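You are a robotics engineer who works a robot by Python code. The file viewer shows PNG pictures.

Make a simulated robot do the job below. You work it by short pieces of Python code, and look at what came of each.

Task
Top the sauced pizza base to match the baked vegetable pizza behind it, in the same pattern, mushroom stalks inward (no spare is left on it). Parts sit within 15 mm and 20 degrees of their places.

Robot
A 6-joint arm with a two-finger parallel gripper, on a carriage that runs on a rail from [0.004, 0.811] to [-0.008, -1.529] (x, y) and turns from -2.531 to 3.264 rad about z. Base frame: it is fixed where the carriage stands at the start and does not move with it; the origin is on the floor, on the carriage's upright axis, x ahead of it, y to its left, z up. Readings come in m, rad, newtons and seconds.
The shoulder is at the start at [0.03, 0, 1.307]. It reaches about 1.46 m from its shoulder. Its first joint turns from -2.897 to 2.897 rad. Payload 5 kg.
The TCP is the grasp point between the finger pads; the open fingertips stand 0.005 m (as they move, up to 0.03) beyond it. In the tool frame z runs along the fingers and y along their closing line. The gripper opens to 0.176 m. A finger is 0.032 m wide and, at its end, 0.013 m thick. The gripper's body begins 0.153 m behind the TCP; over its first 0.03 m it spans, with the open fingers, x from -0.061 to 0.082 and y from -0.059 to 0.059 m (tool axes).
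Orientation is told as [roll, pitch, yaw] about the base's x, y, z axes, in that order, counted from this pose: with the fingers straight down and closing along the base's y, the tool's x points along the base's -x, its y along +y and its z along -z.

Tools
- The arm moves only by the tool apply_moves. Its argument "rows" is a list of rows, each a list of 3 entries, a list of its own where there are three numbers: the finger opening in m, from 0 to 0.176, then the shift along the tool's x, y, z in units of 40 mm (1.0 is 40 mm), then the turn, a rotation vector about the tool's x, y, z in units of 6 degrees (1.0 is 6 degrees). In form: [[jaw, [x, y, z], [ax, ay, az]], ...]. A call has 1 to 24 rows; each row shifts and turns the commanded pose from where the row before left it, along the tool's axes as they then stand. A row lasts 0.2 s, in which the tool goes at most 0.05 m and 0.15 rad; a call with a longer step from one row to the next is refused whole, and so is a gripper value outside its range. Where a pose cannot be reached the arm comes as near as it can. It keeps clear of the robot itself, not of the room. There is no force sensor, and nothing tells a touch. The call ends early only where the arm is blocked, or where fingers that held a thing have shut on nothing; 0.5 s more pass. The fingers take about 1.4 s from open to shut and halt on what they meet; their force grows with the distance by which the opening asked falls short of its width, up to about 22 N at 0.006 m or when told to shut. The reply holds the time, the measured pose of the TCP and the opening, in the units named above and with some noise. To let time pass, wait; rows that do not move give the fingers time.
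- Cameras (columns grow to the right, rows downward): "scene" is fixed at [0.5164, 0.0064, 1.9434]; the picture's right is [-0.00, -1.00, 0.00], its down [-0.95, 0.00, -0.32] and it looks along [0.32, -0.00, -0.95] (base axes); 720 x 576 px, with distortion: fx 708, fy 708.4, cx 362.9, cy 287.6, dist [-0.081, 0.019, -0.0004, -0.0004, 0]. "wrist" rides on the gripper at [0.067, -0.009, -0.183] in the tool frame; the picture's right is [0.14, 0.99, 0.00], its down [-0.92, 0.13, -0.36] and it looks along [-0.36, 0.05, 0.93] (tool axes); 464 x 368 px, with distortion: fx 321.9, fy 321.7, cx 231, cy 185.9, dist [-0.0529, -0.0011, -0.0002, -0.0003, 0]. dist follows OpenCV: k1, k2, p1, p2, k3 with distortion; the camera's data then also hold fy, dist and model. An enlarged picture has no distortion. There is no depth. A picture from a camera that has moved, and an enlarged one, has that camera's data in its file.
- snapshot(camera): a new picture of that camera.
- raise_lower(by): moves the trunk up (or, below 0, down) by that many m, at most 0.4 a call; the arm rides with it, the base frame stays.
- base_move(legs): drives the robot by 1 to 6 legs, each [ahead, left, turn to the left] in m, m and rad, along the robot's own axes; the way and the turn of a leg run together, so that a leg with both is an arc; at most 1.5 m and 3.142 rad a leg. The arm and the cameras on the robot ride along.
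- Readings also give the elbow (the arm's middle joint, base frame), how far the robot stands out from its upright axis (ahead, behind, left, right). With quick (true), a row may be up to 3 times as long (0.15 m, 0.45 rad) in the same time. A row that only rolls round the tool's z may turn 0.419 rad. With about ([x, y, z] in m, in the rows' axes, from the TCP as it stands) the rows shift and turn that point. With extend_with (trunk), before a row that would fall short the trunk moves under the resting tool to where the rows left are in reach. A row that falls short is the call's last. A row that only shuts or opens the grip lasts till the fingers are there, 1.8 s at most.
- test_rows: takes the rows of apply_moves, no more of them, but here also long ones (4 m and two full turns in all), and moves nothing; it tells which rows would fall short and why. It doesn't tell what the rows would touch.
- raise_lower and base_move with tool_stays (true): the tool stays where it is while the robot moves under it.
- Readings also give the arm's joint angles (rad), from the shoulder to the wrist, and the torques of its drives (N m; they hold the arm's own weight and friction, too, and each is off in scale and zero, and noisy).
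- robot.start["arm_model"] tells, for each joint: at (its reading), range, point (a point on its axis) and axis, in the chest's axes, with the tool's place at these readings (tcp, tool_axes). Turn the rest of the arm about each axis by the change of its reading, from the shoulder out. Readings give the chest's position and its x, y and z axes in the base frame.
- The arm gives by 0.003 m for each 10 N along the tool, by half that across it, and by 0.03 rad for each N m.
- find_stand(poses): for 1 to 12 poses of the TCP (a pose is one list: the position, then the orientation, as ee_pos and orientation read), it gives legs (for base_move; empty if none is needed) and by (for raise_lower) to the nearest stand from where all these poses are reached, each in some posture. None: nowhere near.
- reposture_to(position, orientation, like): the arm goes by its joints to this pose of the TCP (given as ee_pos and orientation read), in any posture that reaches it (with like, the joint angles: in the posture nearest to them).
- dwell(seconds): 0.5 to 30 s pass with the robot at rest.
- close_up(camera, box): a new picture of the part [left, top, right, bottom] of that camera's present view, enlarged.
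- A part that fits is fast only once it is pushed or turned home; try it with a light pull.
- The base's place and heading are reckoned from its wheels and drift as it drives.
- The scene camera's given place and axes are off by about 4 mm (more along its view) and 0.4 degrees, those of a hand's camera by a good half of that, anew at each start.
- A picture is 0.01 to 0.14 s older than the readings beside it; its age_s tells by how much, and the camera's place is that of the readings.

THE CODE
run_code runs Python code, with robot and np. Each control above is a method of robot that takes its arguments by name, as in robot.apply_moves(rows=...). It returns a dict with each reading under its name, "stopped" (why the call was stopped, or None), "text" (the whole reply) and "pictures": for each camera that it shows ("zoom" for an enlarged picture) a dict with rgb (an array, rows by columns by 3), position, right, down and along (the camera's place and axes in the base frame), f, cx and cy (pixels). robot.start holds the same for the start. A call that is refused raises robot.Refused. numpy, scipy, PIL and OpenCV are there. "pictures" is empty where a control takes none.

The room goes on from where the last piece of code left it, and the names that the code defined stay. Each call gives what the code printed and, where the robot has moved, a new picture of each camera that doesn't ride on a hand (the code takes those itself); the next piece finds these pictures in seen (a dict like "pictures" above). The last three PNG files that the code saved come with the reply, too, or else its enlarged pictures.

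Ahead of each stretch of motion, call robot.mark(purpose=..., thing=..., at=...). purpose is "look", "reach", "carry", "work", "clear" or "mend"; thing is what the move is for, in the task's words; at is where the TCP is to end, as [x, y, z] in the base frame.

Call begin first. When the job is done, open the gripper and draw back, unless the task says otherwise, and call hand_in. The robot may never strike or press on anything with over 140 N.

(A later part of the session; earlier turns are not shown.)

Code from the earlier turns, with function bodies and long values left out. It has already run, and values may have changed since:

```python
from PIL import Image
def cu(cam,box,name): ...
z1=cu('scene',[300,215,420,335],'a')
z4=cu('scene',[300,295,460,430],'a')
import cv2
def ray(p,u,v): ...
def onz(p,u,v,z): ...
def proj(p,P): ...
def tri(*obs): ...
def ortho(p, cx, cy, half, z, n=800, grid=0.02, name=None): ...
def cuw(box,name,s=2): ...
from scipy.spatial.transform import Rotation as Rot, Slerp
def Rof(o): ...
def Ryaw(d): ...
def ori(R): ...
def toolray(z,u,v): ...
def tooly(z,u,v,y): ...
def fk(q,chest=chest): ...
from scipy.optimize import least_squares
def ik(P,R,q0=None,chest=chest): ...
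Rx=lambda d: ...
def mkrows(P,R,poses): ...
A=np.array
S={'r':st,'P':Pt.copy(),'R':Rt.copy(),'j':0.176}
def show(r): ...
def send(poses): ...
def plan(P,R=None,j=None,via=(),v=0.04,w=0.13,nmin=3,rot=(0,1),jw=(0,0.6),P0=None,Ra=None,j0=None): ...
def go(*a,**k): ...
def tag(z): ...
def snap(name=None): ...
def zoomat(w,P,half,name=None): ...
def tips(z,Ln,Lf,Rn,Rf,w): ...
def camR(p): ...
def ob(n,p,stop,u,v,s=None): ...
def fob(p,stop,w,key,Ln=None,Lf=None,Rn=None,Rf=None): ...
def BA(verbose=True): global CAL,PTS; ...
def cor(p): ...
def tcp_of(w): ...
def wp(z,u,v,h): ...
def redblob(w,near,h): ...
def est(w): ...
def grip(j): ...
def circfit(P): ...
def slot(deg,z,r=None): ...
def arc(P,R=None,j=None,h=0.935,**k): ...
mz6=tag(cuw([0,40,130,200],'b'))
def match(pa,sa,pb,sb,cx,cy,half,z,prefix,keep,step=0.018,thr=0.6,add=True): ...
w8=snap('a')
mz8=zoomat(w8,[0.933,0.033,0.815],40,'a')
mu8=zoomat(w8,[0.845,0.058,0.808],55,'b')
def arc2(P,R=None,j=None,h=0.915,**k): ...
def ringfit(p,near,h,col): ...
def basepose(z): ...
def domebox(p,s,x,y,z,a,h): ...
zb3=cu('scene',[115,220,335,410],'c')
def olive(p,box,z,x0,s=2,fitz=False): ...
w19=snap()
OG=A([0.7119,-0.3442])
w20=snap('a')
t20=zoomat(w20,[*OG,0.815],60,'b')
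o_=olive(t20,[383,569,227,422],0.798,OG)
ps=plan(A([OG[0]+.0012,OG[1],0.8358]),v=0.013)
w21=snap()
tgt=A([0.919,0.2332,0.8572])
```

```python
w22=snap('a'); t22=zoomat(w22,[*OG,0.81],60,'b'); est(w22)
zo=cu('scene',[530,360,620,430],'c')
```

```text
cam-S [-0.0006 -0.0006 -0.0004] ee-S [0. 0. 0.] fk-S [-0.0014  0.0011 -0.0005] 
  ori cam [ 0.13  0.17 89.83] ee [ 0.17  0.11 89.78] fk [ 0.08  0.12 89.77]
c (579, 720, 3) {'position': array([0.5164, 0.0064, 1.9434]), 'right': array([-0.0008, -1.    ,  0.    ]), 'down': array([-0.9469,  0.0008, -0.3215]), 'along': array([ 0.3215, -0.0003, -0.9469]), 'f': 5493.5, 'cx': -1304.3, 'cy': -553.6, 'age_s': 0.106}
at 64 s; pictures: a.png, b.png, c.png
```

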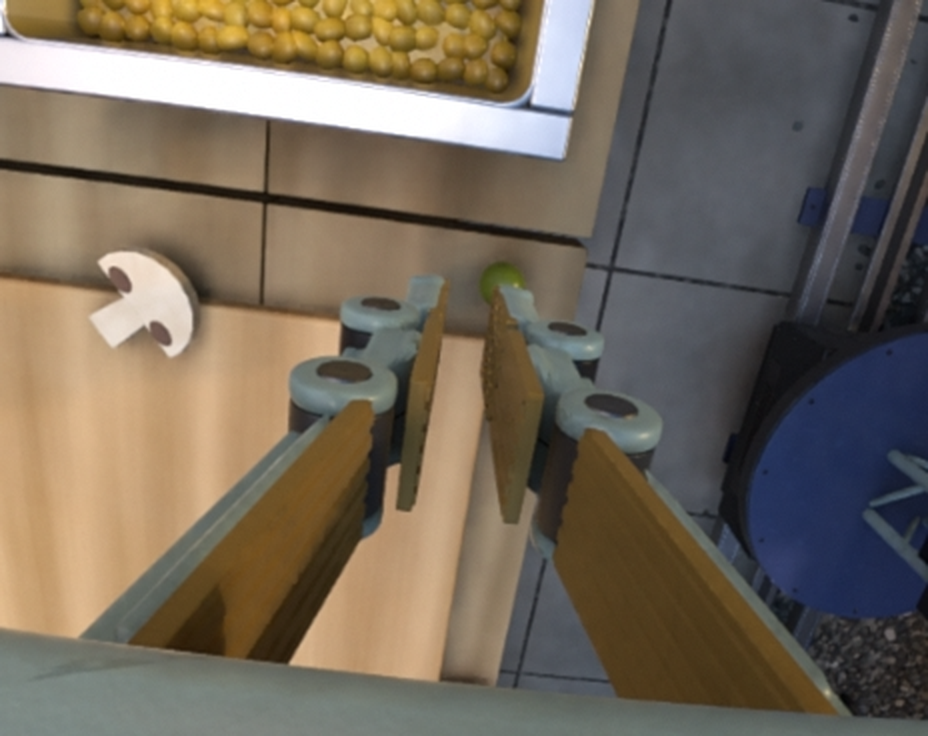

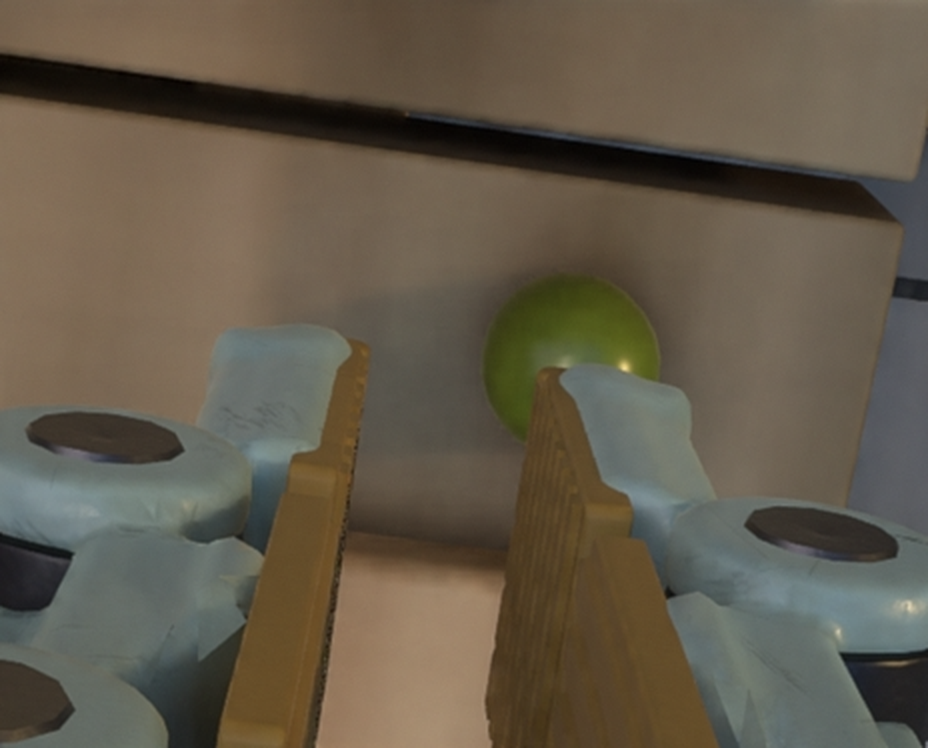

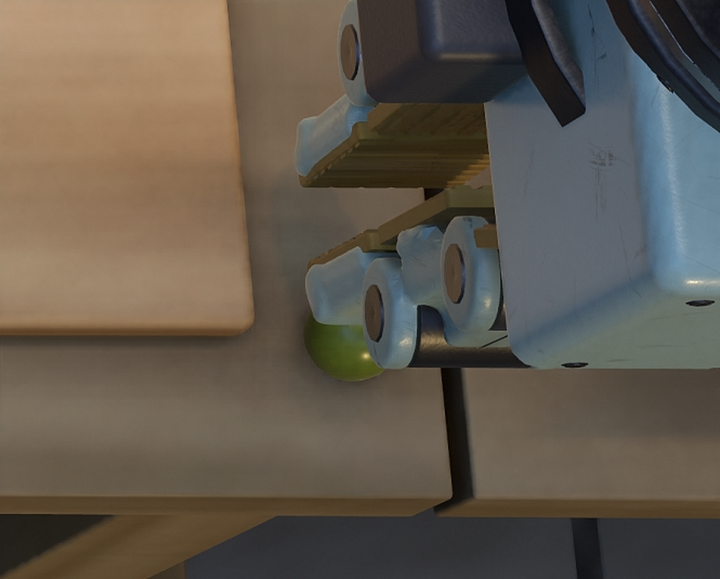

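```python
o_=olive(t22,[483,661,274,457],0.798,OG); print(o_); OG=o_[:2]
robot.mark(purpose='mend',thing='green olive',at=[OG[0],OG[1],0.832])
go(A([OG[0]+.001,OG[1],0.855]),Ryaw(90),j=0.036,v=0.012,jw=(0,0.1))
w23=snap('a'); t23=zoomat(w23,[*OG,0.812],60,'b'); est(w23)
zo=cu('scene',[530,360,620,430],'c')
```

```text
[ 0.7016 -0.3427  0.0095]
t 65.5 pos [ 0.7013 -0.3404  0.8536] ori [ 0.17  0.   89.78] w 0.0357 tq [-0.89, -108.36, -1.25, -5.88, -0.03, -0.14, 0.29] chest [0.0002, -0.0005, 1.306] stopped None
   err [-0.0013  0.0023 -0.0014] [ 0.      0.003  -0.0038]
cam-S [-0.0003  0.0011 -0.0012] ee-S [-0.0013  0.0023 -0.0014] fk-S [-0.002   0.0026 -0.002 ] 
  ori cam [ 0.02 -0.   89.73] ee [ 0.17  0.   89.78] fk [ 0.14 -0.01 89.78]
c (579, 720, 3) {'position': array([0.5164, 0.0064, 1.9434]), 'right': array([-0.0008, -1.    ,  0.    ]), 'down': array([-0.9469,  0.0008, -0.3215]), 'along': array([ 0.3215, -0.0003, -0.9469]), 'f': 5493.5, 'cx': -1304.3, 'cy': -553.6, 'age_s': 0.123}
at 66 s; pictures: scene, a.png, b.png, c.png
```

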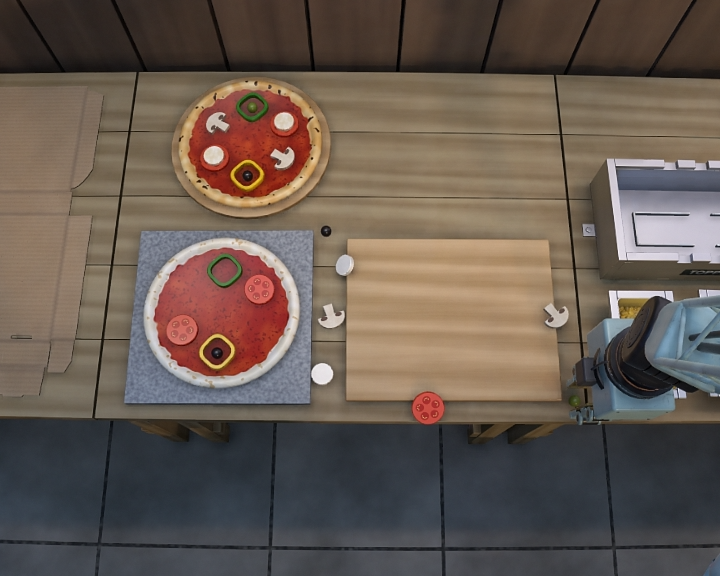

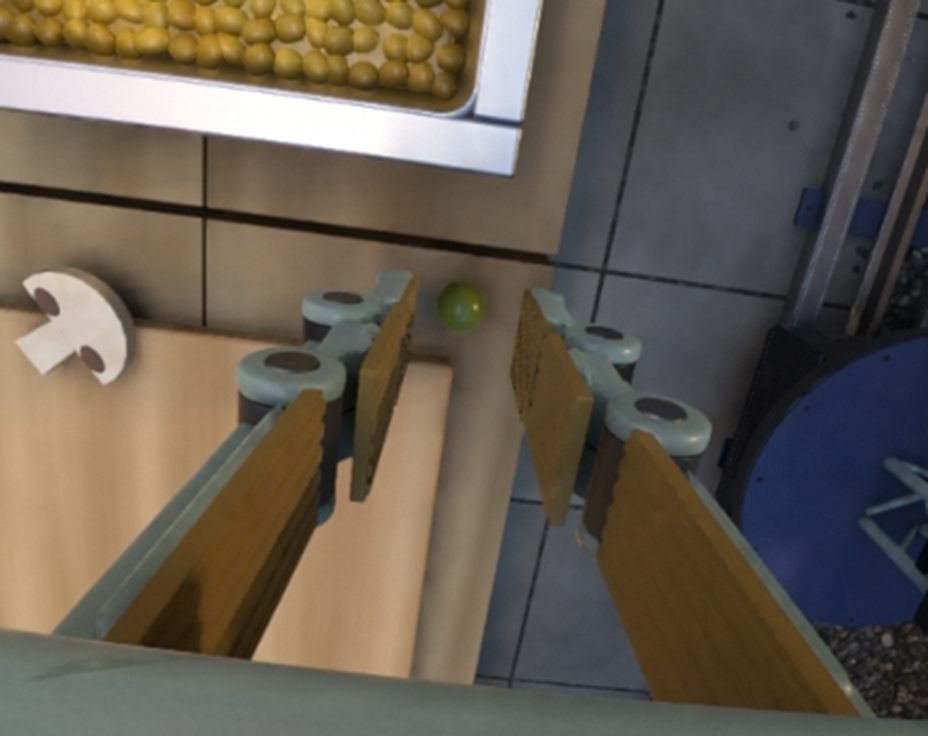

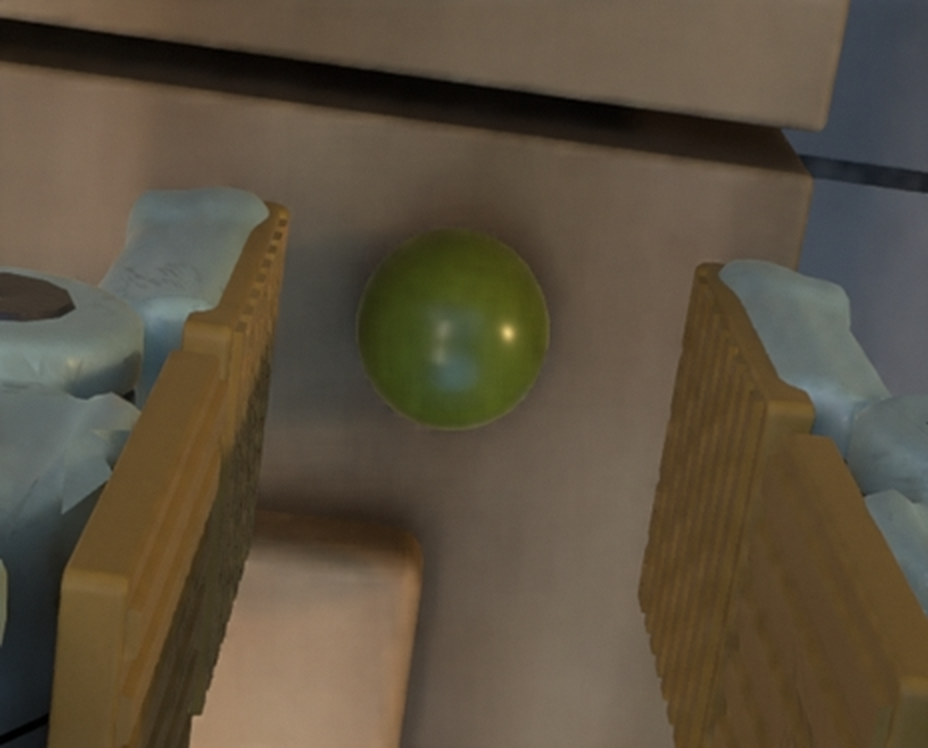

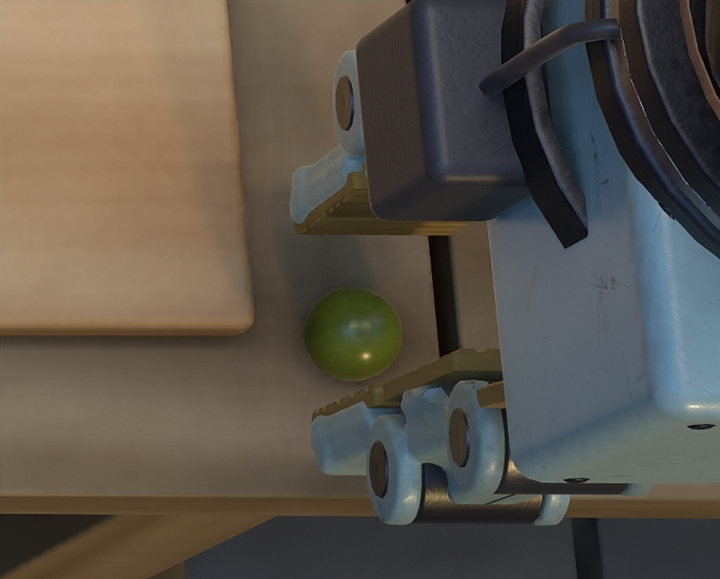

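```python
S['P']=S['P']+A([-0.0004,0.0018,-0.0008]); S['R']=Rot.from_rotvec([0,0.002,-0.004]).as_matrix()@S['R']
o_=olive(t23,[357,550,228,430],0.798,OG); print(o_,tcp_of(w23))
robot.mark(purpose='mend',thing='green olive',at=[OG[0],OG[1],0.8315])
ps=plan(A([0.7033,-0.3428,0.8315]),Ryaw(90),v=0.012)
send(ps+[(ps[-1][0],ps[-1][1],0.0155)])
w24=snap(); t24=zoomat(w24,[*OG,0.806],60,'b'); est(w24)
```

```text
[ 0.7038 -0.3419  0.0096] (array([ 0.7023, -0.3415,  0.8538]), array([ 0.0233, -0.004 , 89.733 ]))
t 67.3 pos [ 0.7022 -0.3433  0.8327] ori [-0.17  0.   90.36] w 0.0184 tq [-0.49, -109.18, -1.41, -5.82, -0.22, -0.16, 0.45] chest [0.0001, -0.0005, 1.306] stopped None
   err [-0.0011 -0.0005  0.0012] [ 0.     -0.003   0.0062]
cam-S [-0.0007 -0.0007  0.0012] ee-S [-0.0011 -0.0005  0.0012] fk-S [-0.0007 -0.0005  0.0003] 
  ori cam [-0.2  -0.07 90.3 ] ee [-0.17  0.   90.36] fk [-0.25 -0.03 90.33]
at 67 s; pictures: scene, b.png
```

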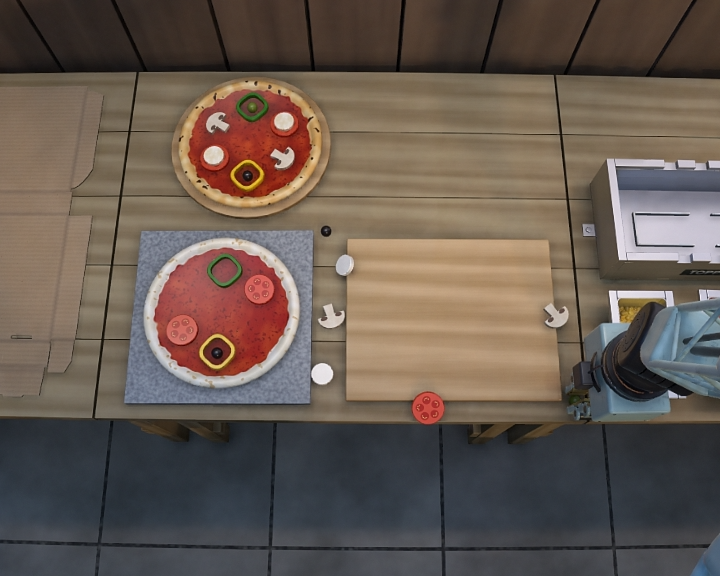

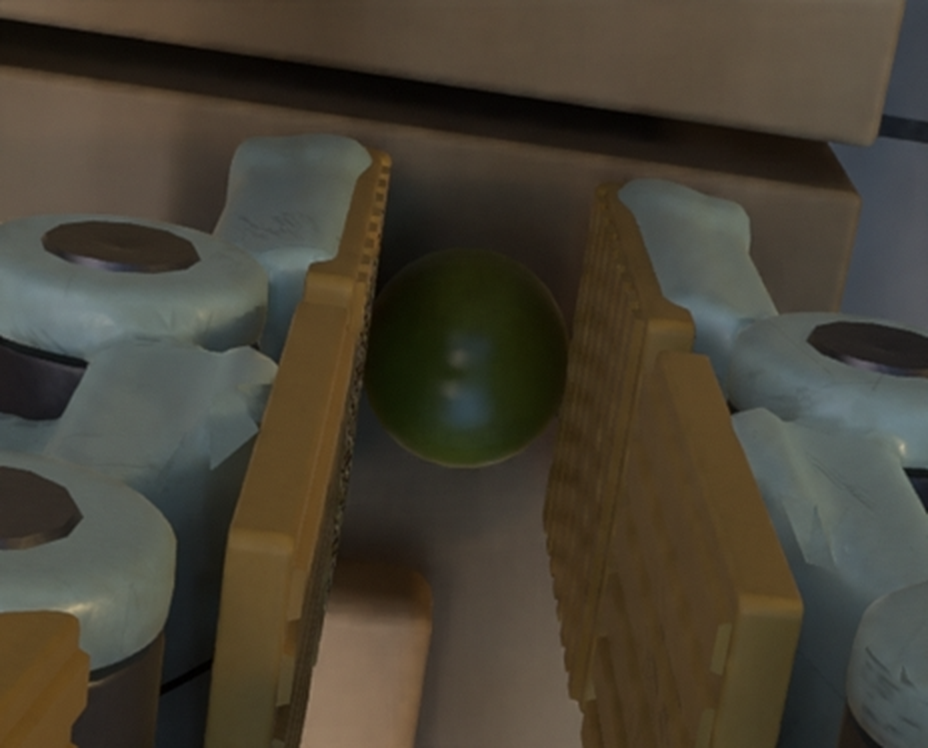

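```python
tgt=A([0.919,0.2338,0.8565])
robot.mark(purpose='carry',thing='green olive',at=tgt.tolist())
go(S['P']+[0.002,0,0.018],v=0.007)
w25=snap(); t25=zoomat(w25,S['P']-[0.001,0,0.026],60,'b'); est(w25)
```

```text
t 68.4 pos [ 0.7051 -0.3437  0.8481] ori [-0.17 -0.11 90.36] w 0.0184 tq [-0.3, -108.41, -1.32, -6.23, -0.15, -0.28, 0.43] chest [0.0002, -0.0006, 1.306] stopped None
   err [-0.0002 -0.0009 -0.0014] [ 0.002  -0.003   0.0062]
cam-S [-0.0006 -0.001  -0.0007] ee-S [-0.0002 -0.0009 -0.0014] fk-S [-0.0007  0.0001 -0.0007] 
  ori cam [-0.12  0.05 90.38] ee [-0.17 -0.11 90.36] fk [-0.14 -0.06 90.44]
at 68 s; pictures: scene, b.png
```

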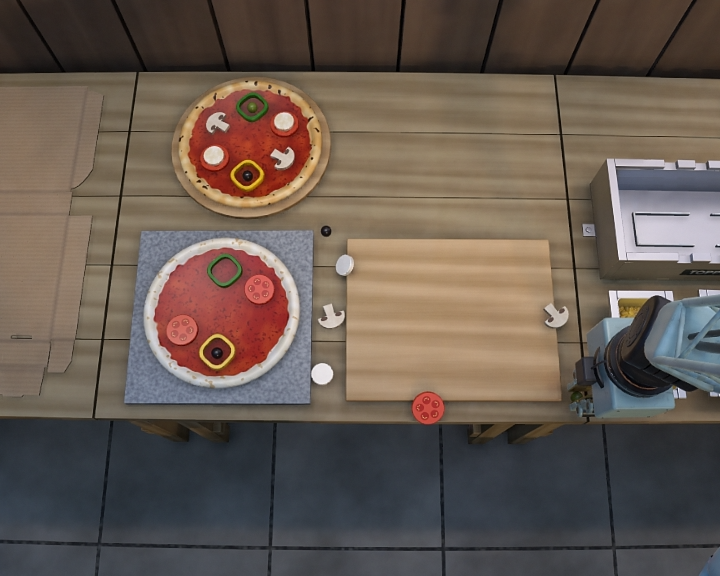

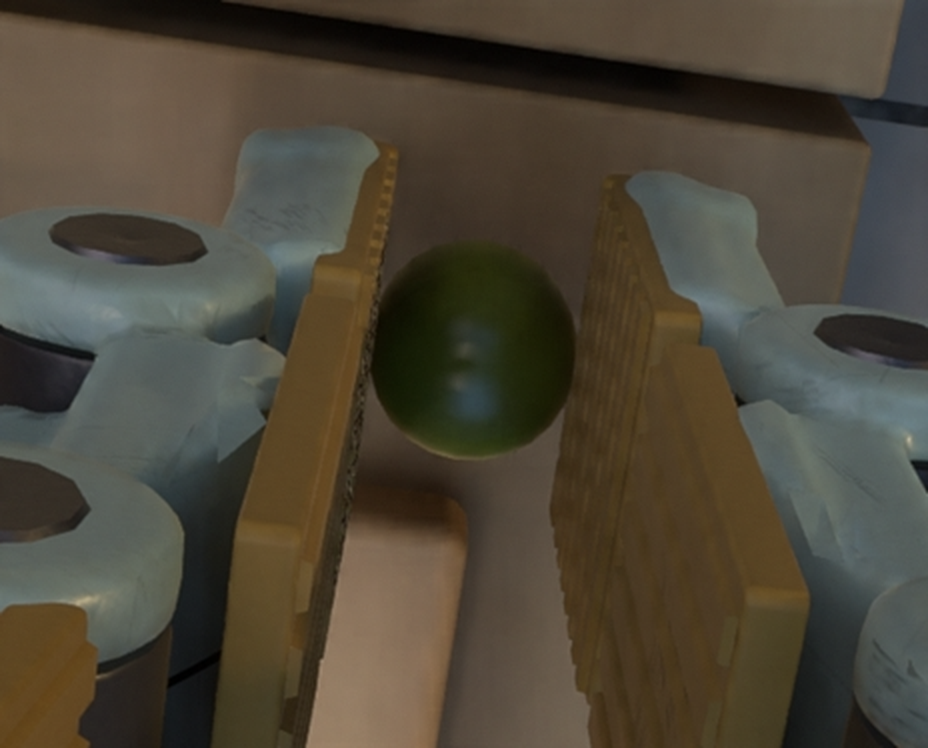

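```python
S['R']=Rot.from_rotvec([0.001,-0.0015,0.005]).as_matrix()@S['R']
tgt=A([0.919,0.2338,0.8575])
robot.mark(purpose='carry',thing='green olive',at=tgt.tolist())
ps=arc2(tgt,Ryaw(90),h=0.905,v=0.042); print(len(ps)); send(ps)
w26=snap('a'); t26=zoomat(w26,S['P']-[0,0,.03],70,'b'); est(w26)
```

```text
23
t 73.4 pos [0.9198 0.2328 0.859 ] ori [-0.23 -0.11 89.73] w 0.0184 tq [-1.06, -123.95, -1.49, -9.81, -0.03, -0.43, 0.39] chest [0.0002, -0.0004, 1.306] stopped None
   err [ 0.0008 -0.001   0.0015] [ 0.002  -0.004  -0.0048]
cam-S [ 0.0007 -0.0012  0.0009] ee-S [ 0.0008 -0.001   0.0015] fk-S [ 0.0002 -0.0005  0.0008] 
  ori cam [-0.26 -0.02 89.71] ee [-0.23 -0.11 89.73] fk [-0.22  0.01 89.82]
at 73 s; pictures: scene, a.png, b.png
```

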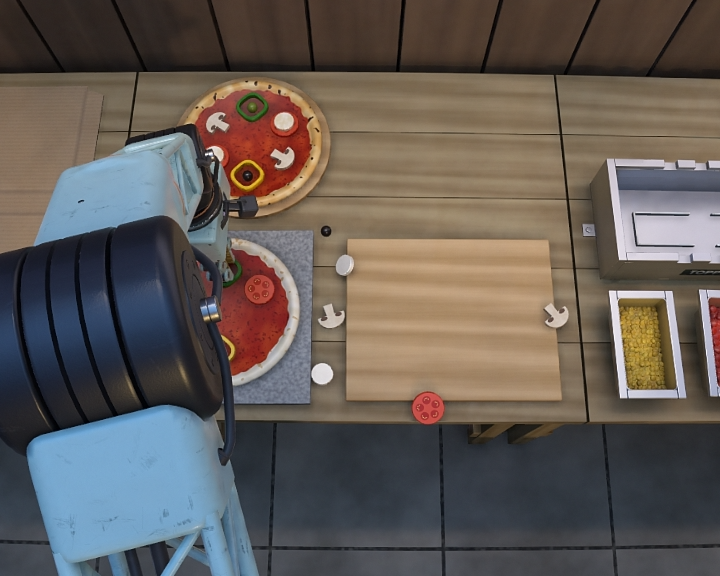

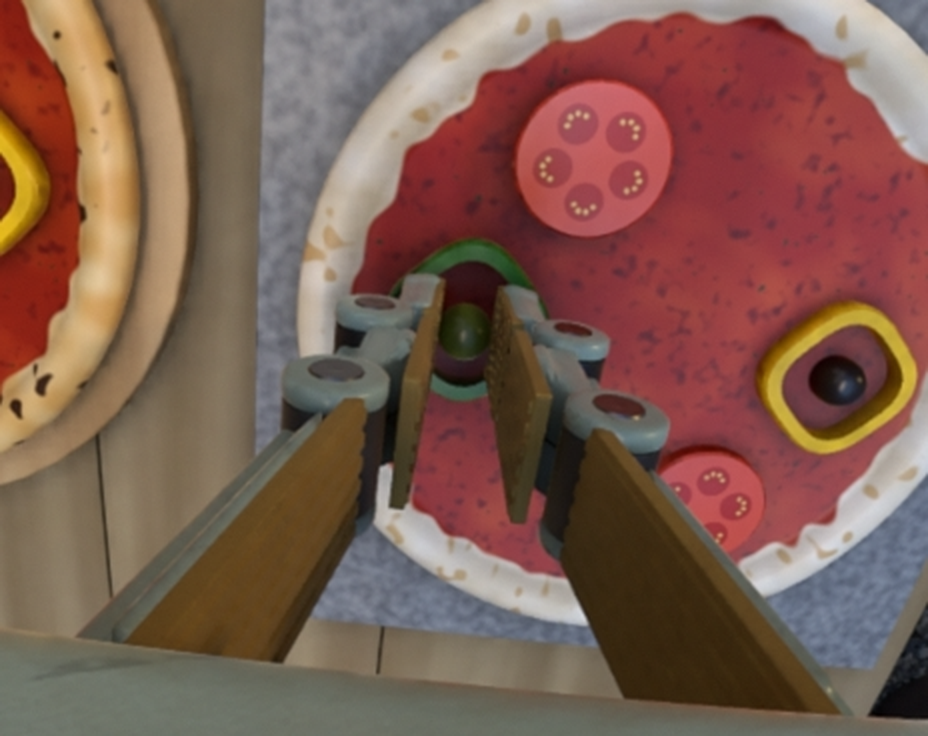

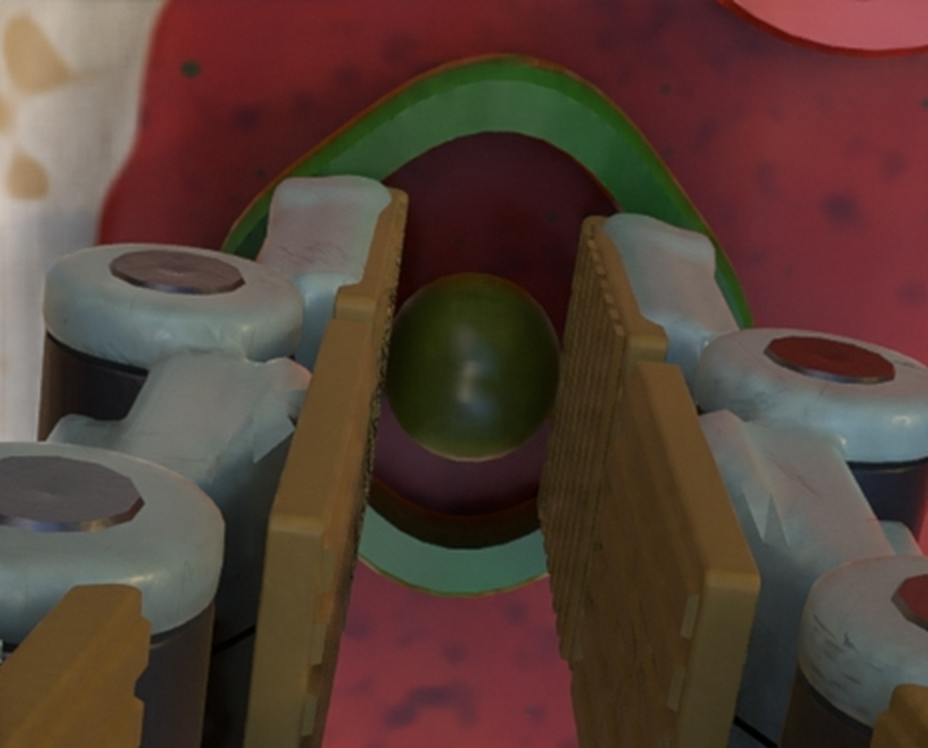

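```python
p=S['P']+[-0.001,0,-0.002]
robot.mark(purpose='carry',thing='green olive',at=p.tolist())
send([(p,S['R'],S['j'])])
robot.mark(purpose='clear',thing='green olive',at=p.tolist())
grip(0.026)
w27=snap('a'); t27=zoomat(w27,S['P']-[0,0,.03],70,'b'); est(w27)
MA=circfit([onz(cor(z4),u,v,0.806) for u,v in [(66,337),(159,337),(112,290),(112,382)]]); print(MA)
print('slab edge',onz(cor(z4),65,337,0.808),onz(cor(z4),69,100,0.808),wp(mu8,620,560,0.808),wp(mu8,620,466,0.798),wp(w8,831,330,0.808),wp(w8,820,323,0.798),'board edge',onz(cor(z4),212,337,0.809),onz(cor(z1),296,330,0.809))
```

```text
t 73.8 pos [0.9172 0.2332 0.8563] ori [-0.11 -0.11 89.73] w 0.0184 tq [-0.75, -120.95, -1.04, -9.29, 0.18, -0.19, 0.29] chest [0.0, -0.0005, 1.306] stopped None
   err [-0.0008 -0.0006  0.0008] [ 0.002  -0.002  -0.0048]
t 74.5 pos [0.9165 0.2342 0.8574] ori [ 0.    0.06 89.78] w 0.0261 tq [-0.58, -117.94, -0.95, -9.79, 0.01, -0.5, 0.32] chest [0.0, -0.0005, 1.306] stopped None
   err [-0.0015  0.0004  0.0019] [-0.001   0.     -0.0038]
cam-S [-0.0005 -0.0006  0.0011] ee-S [-0.0015  0.0004  0.0019] fk-S [ 0.     -0.0004  0.0018] 
  ori cam [-0.05  0.02 89.68] ee [ 0.    0.06 89.78] fk [-0.04 -0.01 89.85]
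(array([0.7456, 0.0675]), np.float64(0.01769680429572336), np.float64(1.9235931237545597e-05))
slab edge [0.7446 0.0854 0.808 ] [0.838  0.0862 0.808 ] [0.8561 0.0885 0.808 ] [0.8515 0.0865 0.798 ] [0.6963 0.0859 0.808 ] [0.696  0.0867 0.798 ] board edge [0.7446 0.0296 0.809 ] [0.8993 0.0291 0.809 ]
at 75 s; pictures: scene, a.png, b.png
```

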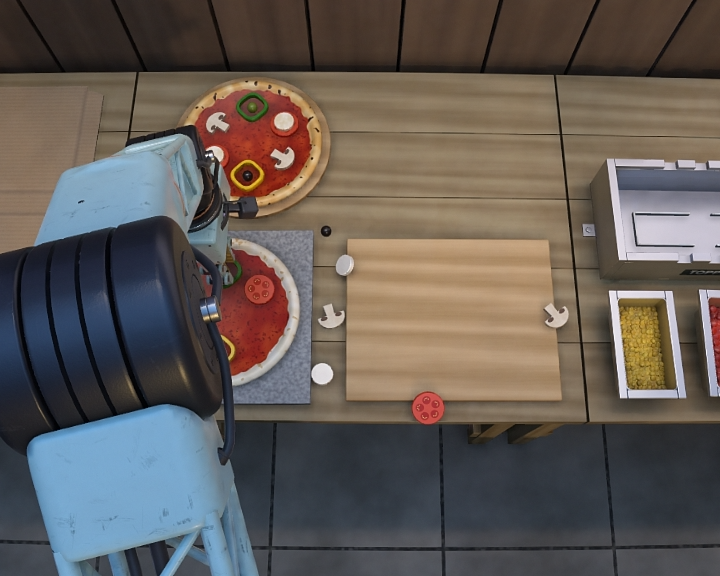

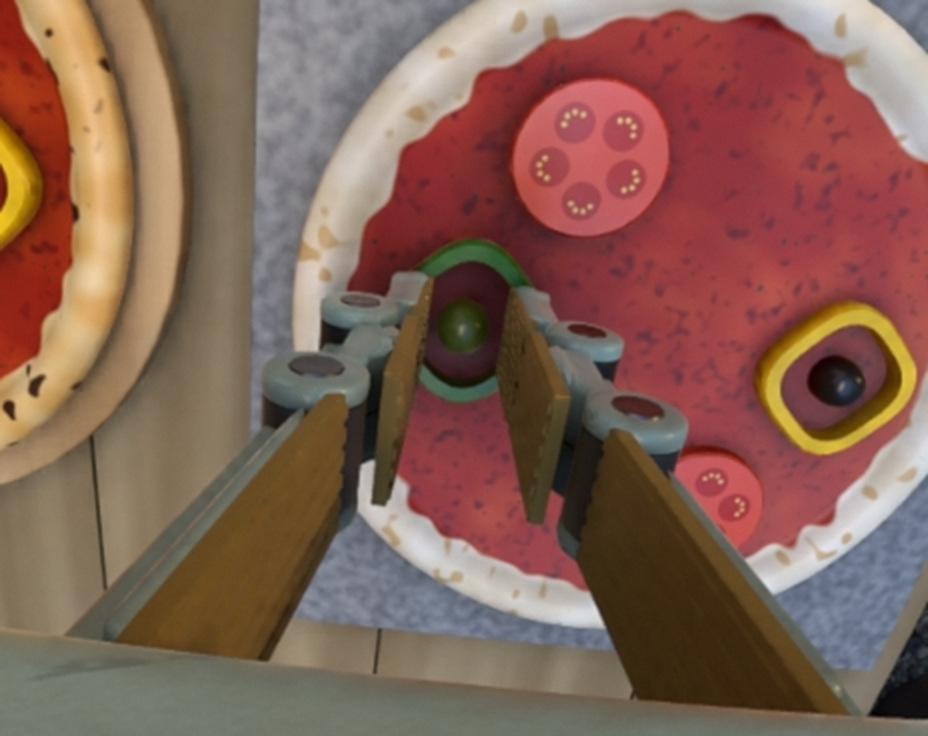

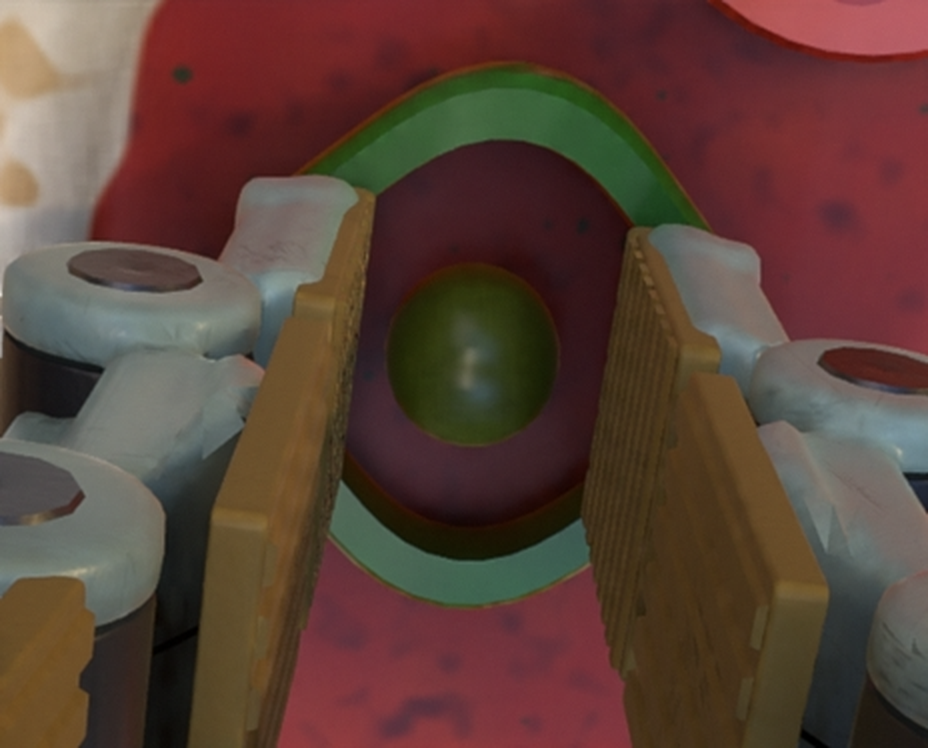

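```python
MA=A([0.7456,0.0675])
robot.mark(purpose='reach',thing='mozzarella slice',at=[MA[0],0.0645,0.8305])
send(arc([MA[0]+.0005,0.0645,0.855],j=0.052,h=0.915,jw=(0.25,0.6)))
w28=snap('a'); t28=zoomat(w28,[*MA,0.81],70,'b'); est(w28); mu28=zoomat(w28,[0.845,0.058,0.806],50,'c')
```

```text
t 77.1 pos [0.7474 0.0634 0.8553] ori [-0.11 -0.11 89.9 ] w 0.0516 tq [-1.47, -106.06, -0.91, -4.67, 0.07, -0.42, 0.18] chest [0.0, -0.0005, 1.306] stopped None
   err [ 0.0013 -0.0011  0.0003] [ 0.002  -0.002  -0.0018]
cam-S [ 0.0022 -0.0027 -0.0005] ee-S [ 0.0013 -0.0011  0.0003] fk-S [ 0.0018 -0.0015 -0.0008] 
  ori cam [-0.1   0.06 89.79] ee [-0.11 -0.11 89.9 ] fk [-0.15 -0.08 89.91]
at 77 s; pictures: scene, a.png, b.png, c.png
```

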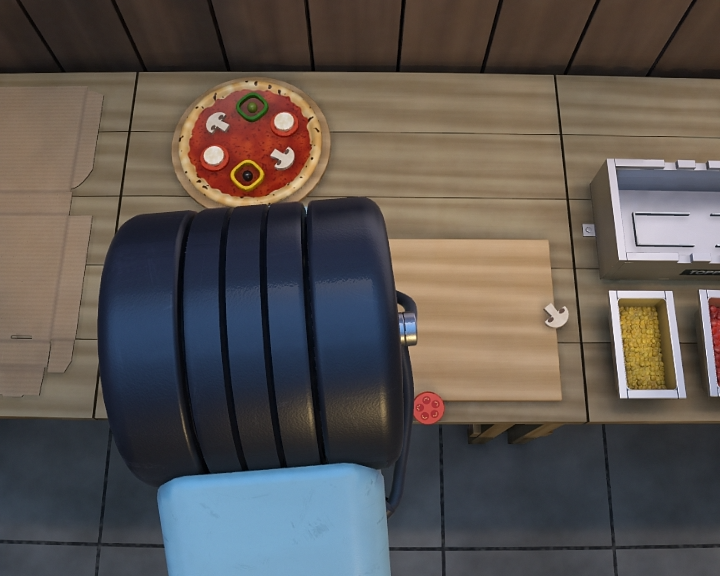

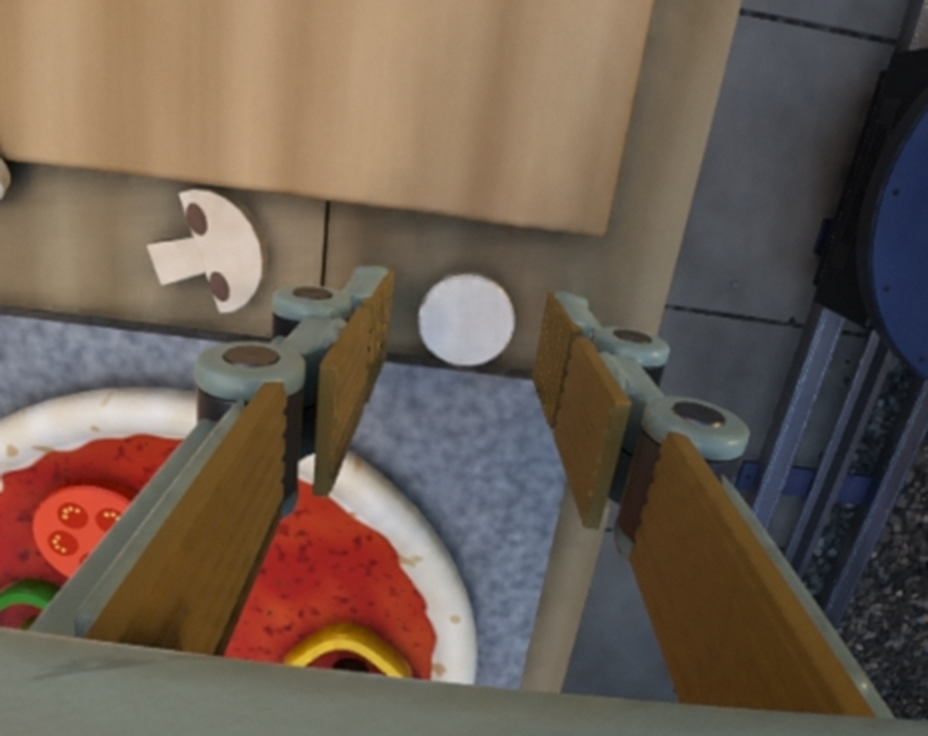

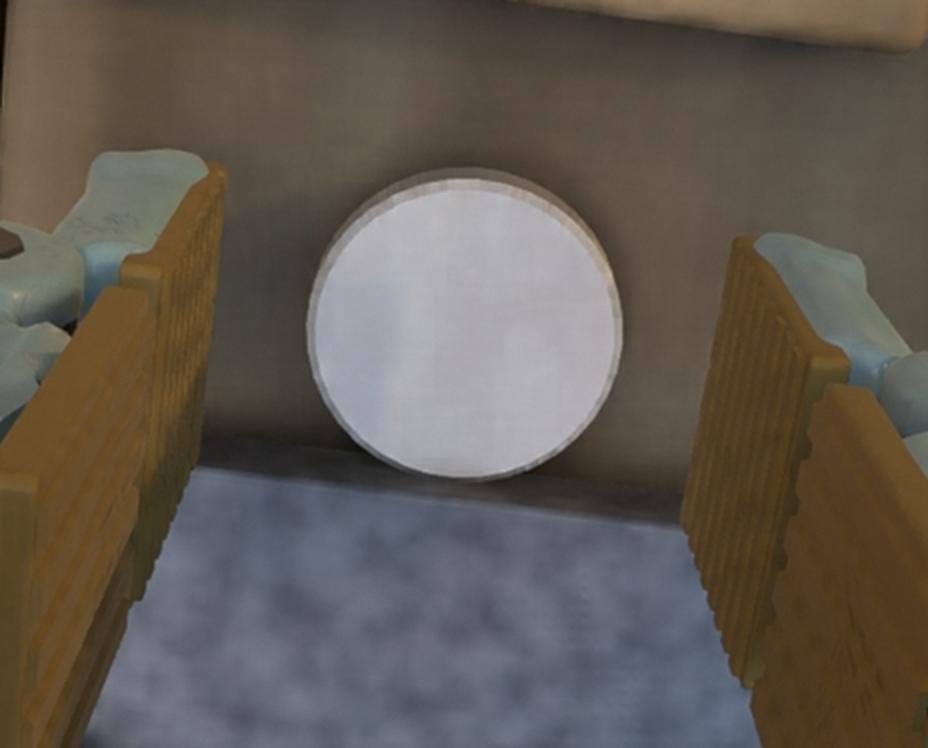

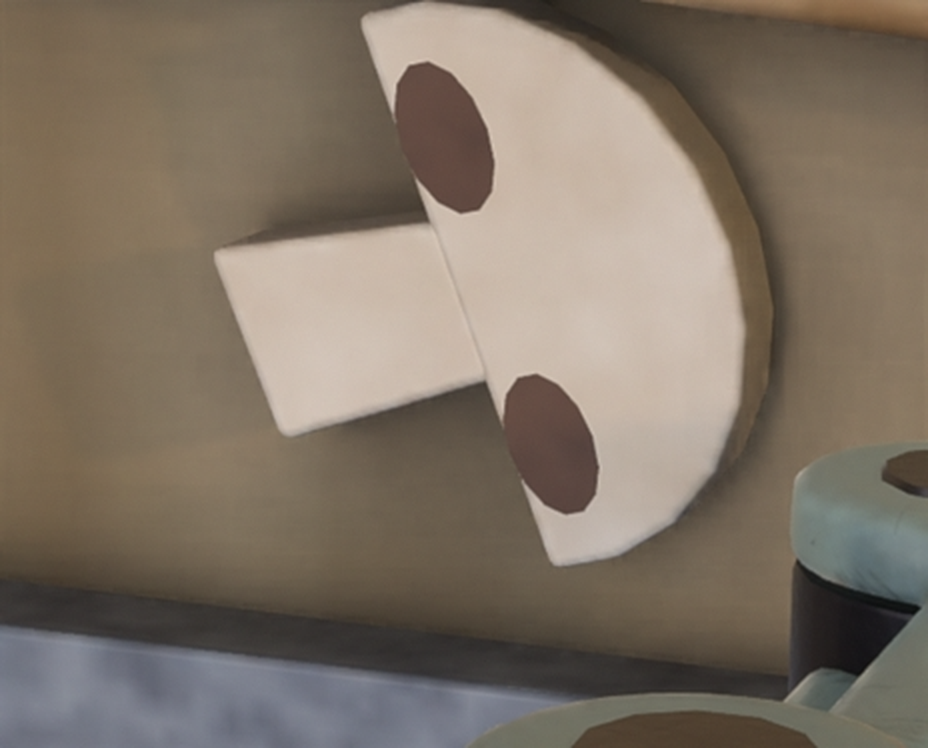

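```python
f=circfit([wp(t28,u,v,0.805) for u,v in [(307,332),(623,328),(465,178),(465,481)]]); print(f,tcp_of(w28),wp(t28,465,467,0.798),wp(t28,465,498,0.808))
robot.mark(purpose='reach',thing='mozzarella slice',at=[MA[0],0.0645,0.8305])
ps=plan(A([f[0][0]-.0012,0.0652,0.8305]),v=0.012)
send(ps+[(ps[-1][0],ps[-1][1],0.033)])
w29=snap(); t29=zoomat(w29,[*MA,0.806],70,'b'); est(w29)
```

```text
(array([0.7473, 0.066 ]), np.float64(0.01798221585947882), np.float64(1.6424302167389492e-05)) (array([0.7483, 0.0618, 0.8545]), array([-0.1011,  0.0598, 89.7874])) [0.7447 0.0846 0.798 ] [0.7447 0.0847 0.808 ]
t 78.9 pos [0.7459 0.0639 0.8308] ori [ 0.11  0.   89.78] w 0.0356 tq [-0.94, -106.2, -1.36, -4.09, -0.02, -0.16, 0.39] chest [0.0001, -0.0005, 1.306] stopped None
   err [-0.0002 -0.0013  0.0003] [ 0.      0.002  -0.0038]
cam-S [ 0.0012 -0.0013 -0.0008] ee-S [-0.0002 -0.0013  0.0003] fk-S [-0.0003 -0.0013 -0.0004] 
  ori cam [-0.03 -0.06 89.74] ee [ 0.11  0.   89.78] fk [-0.04 -0.   89.79]
at 79 s; pictures: scene, b.png
```

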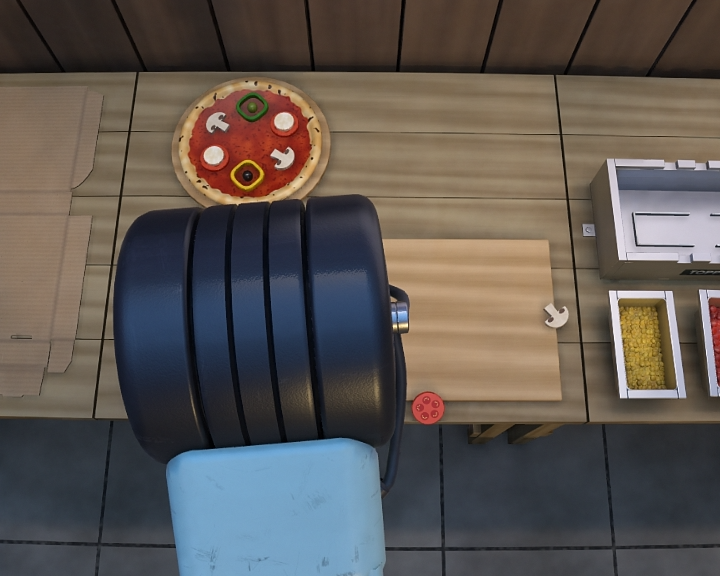

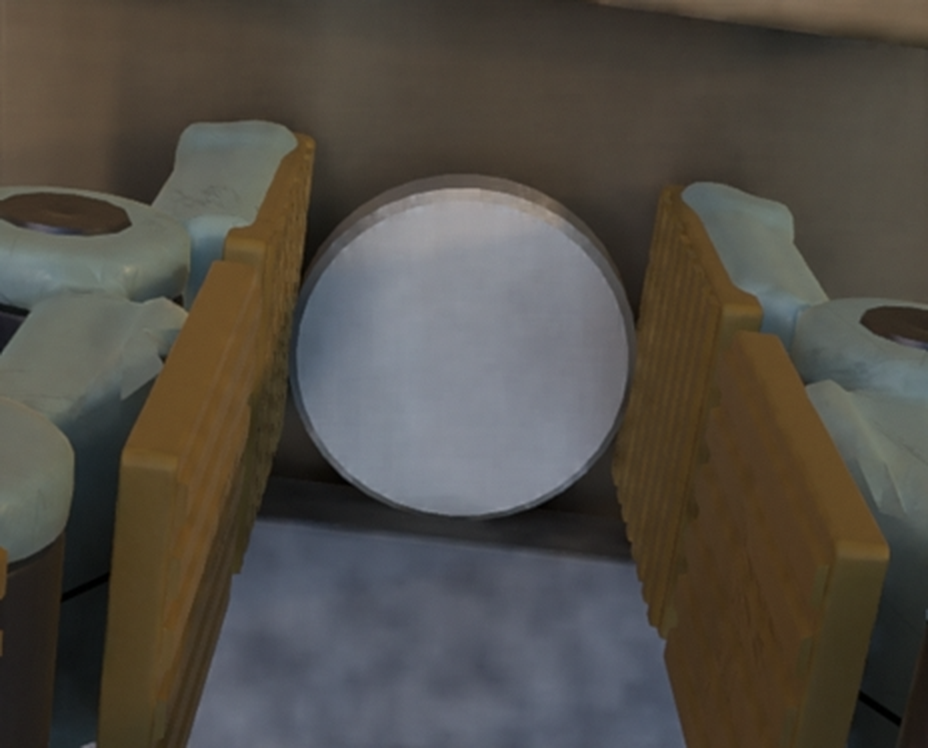

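```python
TN=np.mean([onz(cor(zb3),u,v,0.824) for u,v in [(212,317),(241,309),(256,334),(235,356),(209,346)]],0); TF=np.mean([onz(cor(zb3),u,v,0.824) for u,v in [(461,188),(487,197),(485,223),(459,231),(443,208)]],0); print(TN,slot(120,0),TF,slot(300,0))
f=circfit([wp(t29,u,v,0.805) for u,v in [(289,355),(636,353),(463,188),(463,520)]]); off=f[0]-tcp_of(w29)[0][:2]; print(off)
tgt=A([TN[0]-off[0],TN[1]-off[1]+.0005,0.8568])
robot.mark(purpose='carry',thing='mozzarella slice',at=tgt.tolist())
p=S['P'];h=0.915
send(plan(tgt,via=[[p[0],p[1]-.005,h],[p[0],p[1],h],[*tgt[:2],h],[*tgt[:2],h]]))
w30=snap('a'); t30=zoomat(w30,S['P']-[0,0,.03],70,'b'); est(w30)
```

```text
[0.8135 0.2982 0.824 ] [0.8137 0.2968 0.    ] [0.884  0.1741 0.824 ] [0.8837 0.1756 0.    ]
[0.0001 0.0038]
t 81.7 pos [0.8129 0.2955 0.8554] ori [ 0.   -0.11 89.78] w 0.0356 tq [-1.01, -115.29, -1.11, -7.12, 0.05, -0.16, 0.33] chest [0.0001, -0.0005, 1.306] stopped None
   err [-0.0006  0.0006 -0.0014] [ 0.002  -0.     -0.0038]
cam-S [-0.0002 -0.0019 -0.0009] ee-S [-0.0006  0.0006 -0.0014] fk-S [-0.0015 -0.0002 -0.0014] 
  ori cam [-0.06  0.   89.71] ee [ 0.   -0.11 89.78] fk [-0.02 -0.06 89.86]
at 82 s; pictures: scene, a.png, b.png
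```

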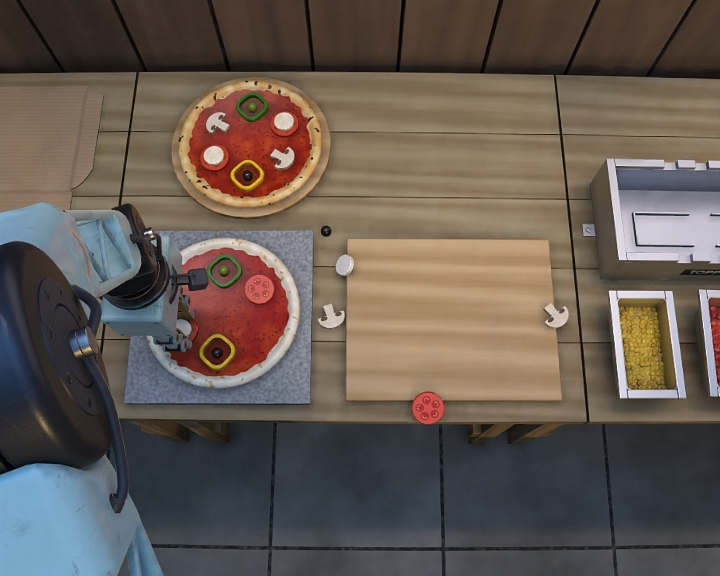

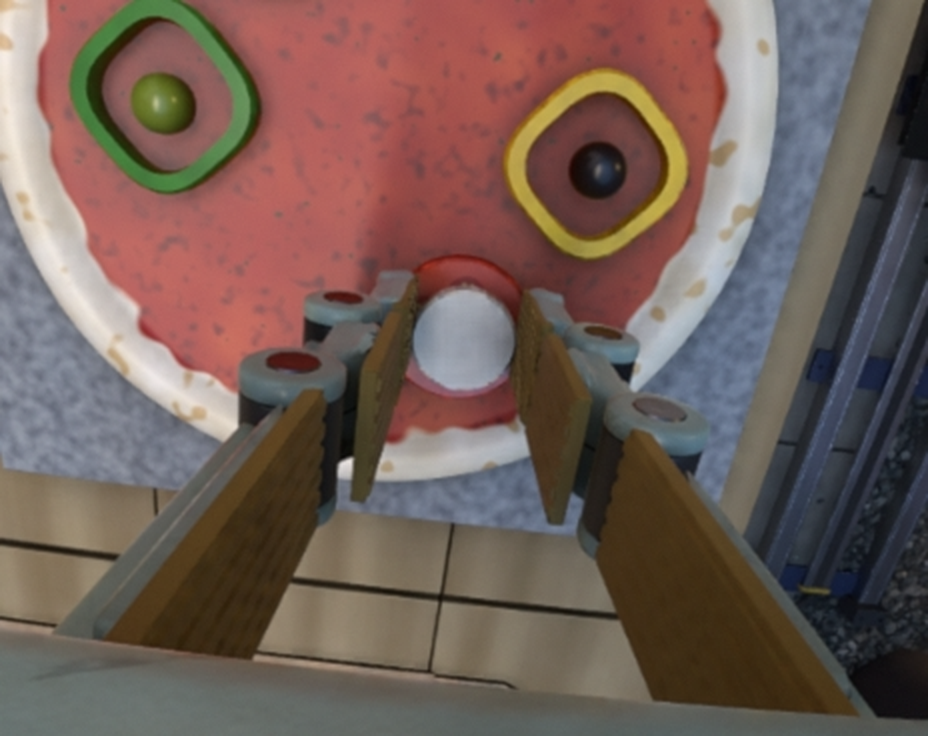

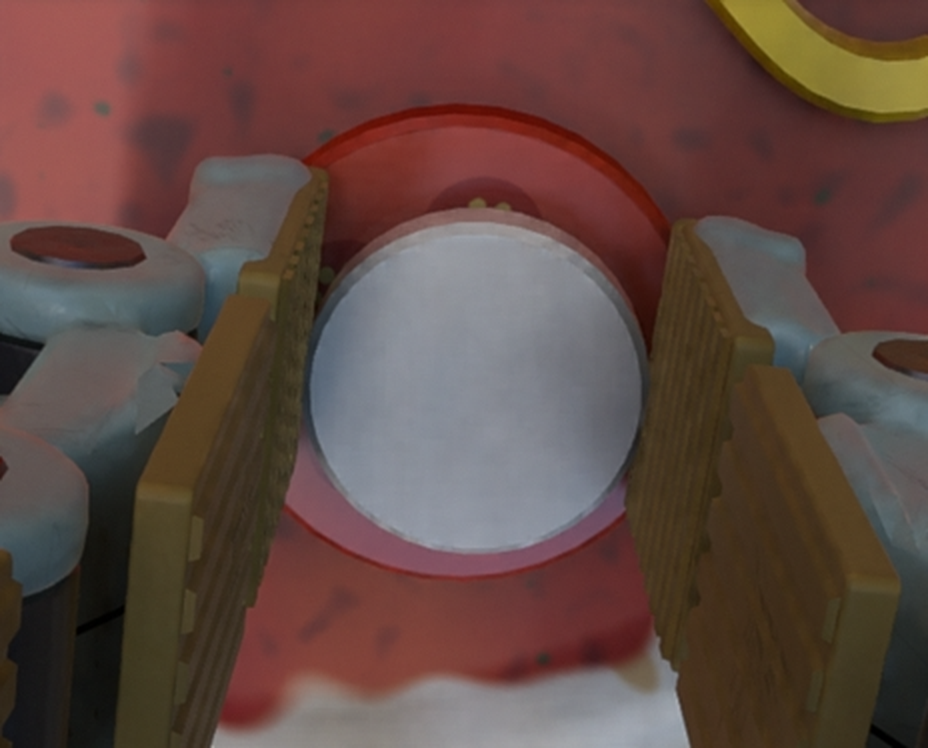

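```python
robot.mark(purpose='clear',thing='mozzarella slice',at=tgt.tolist())
grip(0.045)
zmb=cu('scene',[305,230,385,300],'a')
tt=np.linspace(0,2*np.pi,240)
def disc(x,r=None,d=0):
    n=A([np.sin(x[3])*np.cos(x[4]),np.sin(x[3])*np.sin(x[4]),np.cos(x[3])]); a=np.cross([0,0,1],n);a/=np.linalg.norm(a);b=np.cross(n,a)
    return x[:3]+d*n+(x[5] if r is None else r)*(np.cos(tt)[:,None]*a+np.sin(tt)[:,None]*b),n
def dbox(p,s,x):
    uv=(proj(cor(p),disc(x)[0])+.5)*s-.5; return A([uv[:,0].min(),uv[:,0].max(),uv[:,1].min(),uv[:,1].max()])
D=[(mz6,2,[156,386,145,333]),(mz8,2,[343,707,227,487]),(z1,1,[245,314,191,290])]
def rs(x):
    o=[]
    for p,k,b in D:
        e=(dbox(p,k,x)-b)/max(b[1]-b[0],b[3]-b[2]); o+=[(e[0]+e[1])/2/4,(e[2]+e[3])/2/4,e[1]-e[0],e[3]-e[2]]
    return o
s=least_squares(rs,[.932,.037,.818,.7,1.57,.017],x_scale=[1e-3]*3+[.02,.02,1e-3]); XB=s.x; print(XB,np.degrees(XB[3:5]),s.fun)
bot=disc(XB,0.018,-0.008)[0]; print('lowest',bot[bot[:,2].argmin()])
ims=[]
for p,k in [(mz6,2),(mz8,2),(zmb,1)]:
    im=cv2.resize(p['rgb'],None,fx=k,fy=k,interpolation=cv2.INTER_CUBIC)
    for r_,d_ in [(None,0),(0.018,-0.007)]:
        for u,v in ((proj(cor(p),disc(XB,r_,d_)[0])+.5)*k-.5)[::3]: cv2.circle(im,(int(u),int(v)),1,(255,0,0),-1)
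    ims.append(im)
Image.fromarray(ims[1]).save('b.png');Image.fromarray(ims[0]).save('c.png');Image.fromarray(ims[2]).save('a.png')
```

```text
t 82.2 pos [0.8129 0.2954 0.8553] ori [ 0.    0.   89.78] w 0.0451 tq [-0.98, -115.08, -1.48, -7.65, -0.04, -0.03, 0.43] chest [0.0001, -0.0005, 1.306] stopped None
   err [-0.0006  0.0005 -0.0015] [ 0.     -0.     -0.0038]
a (579, 720, 3) {'position': array([0.5164, 0.0064, 1.9434]), 'right': array([-0.0008, -1.    ,  0.    ]), 'down': array([-0.9469,  0.0008, -0.3215]), 'along': array([ 0.3215, -0.0003, -0.9469]), 'f': 5850.6, 'cx': 508.0, 'cy': 476.0, 'age_s': 0.107}
[0.9318 0.0359 0.8122 0.7934 1.5494 0.0176] [45.4608 88.7722] [ 0.0047  0.0108  0.0118 -0.0032 -0.0002 -0.0135  0.0091  0.0127 -0.0047
 -0.0022 -0.0045 -0.0252]
lowest [0.9321 0.0428 0.7937]
at 82 s; pictures: scene, b.png, c.png, a.png
```

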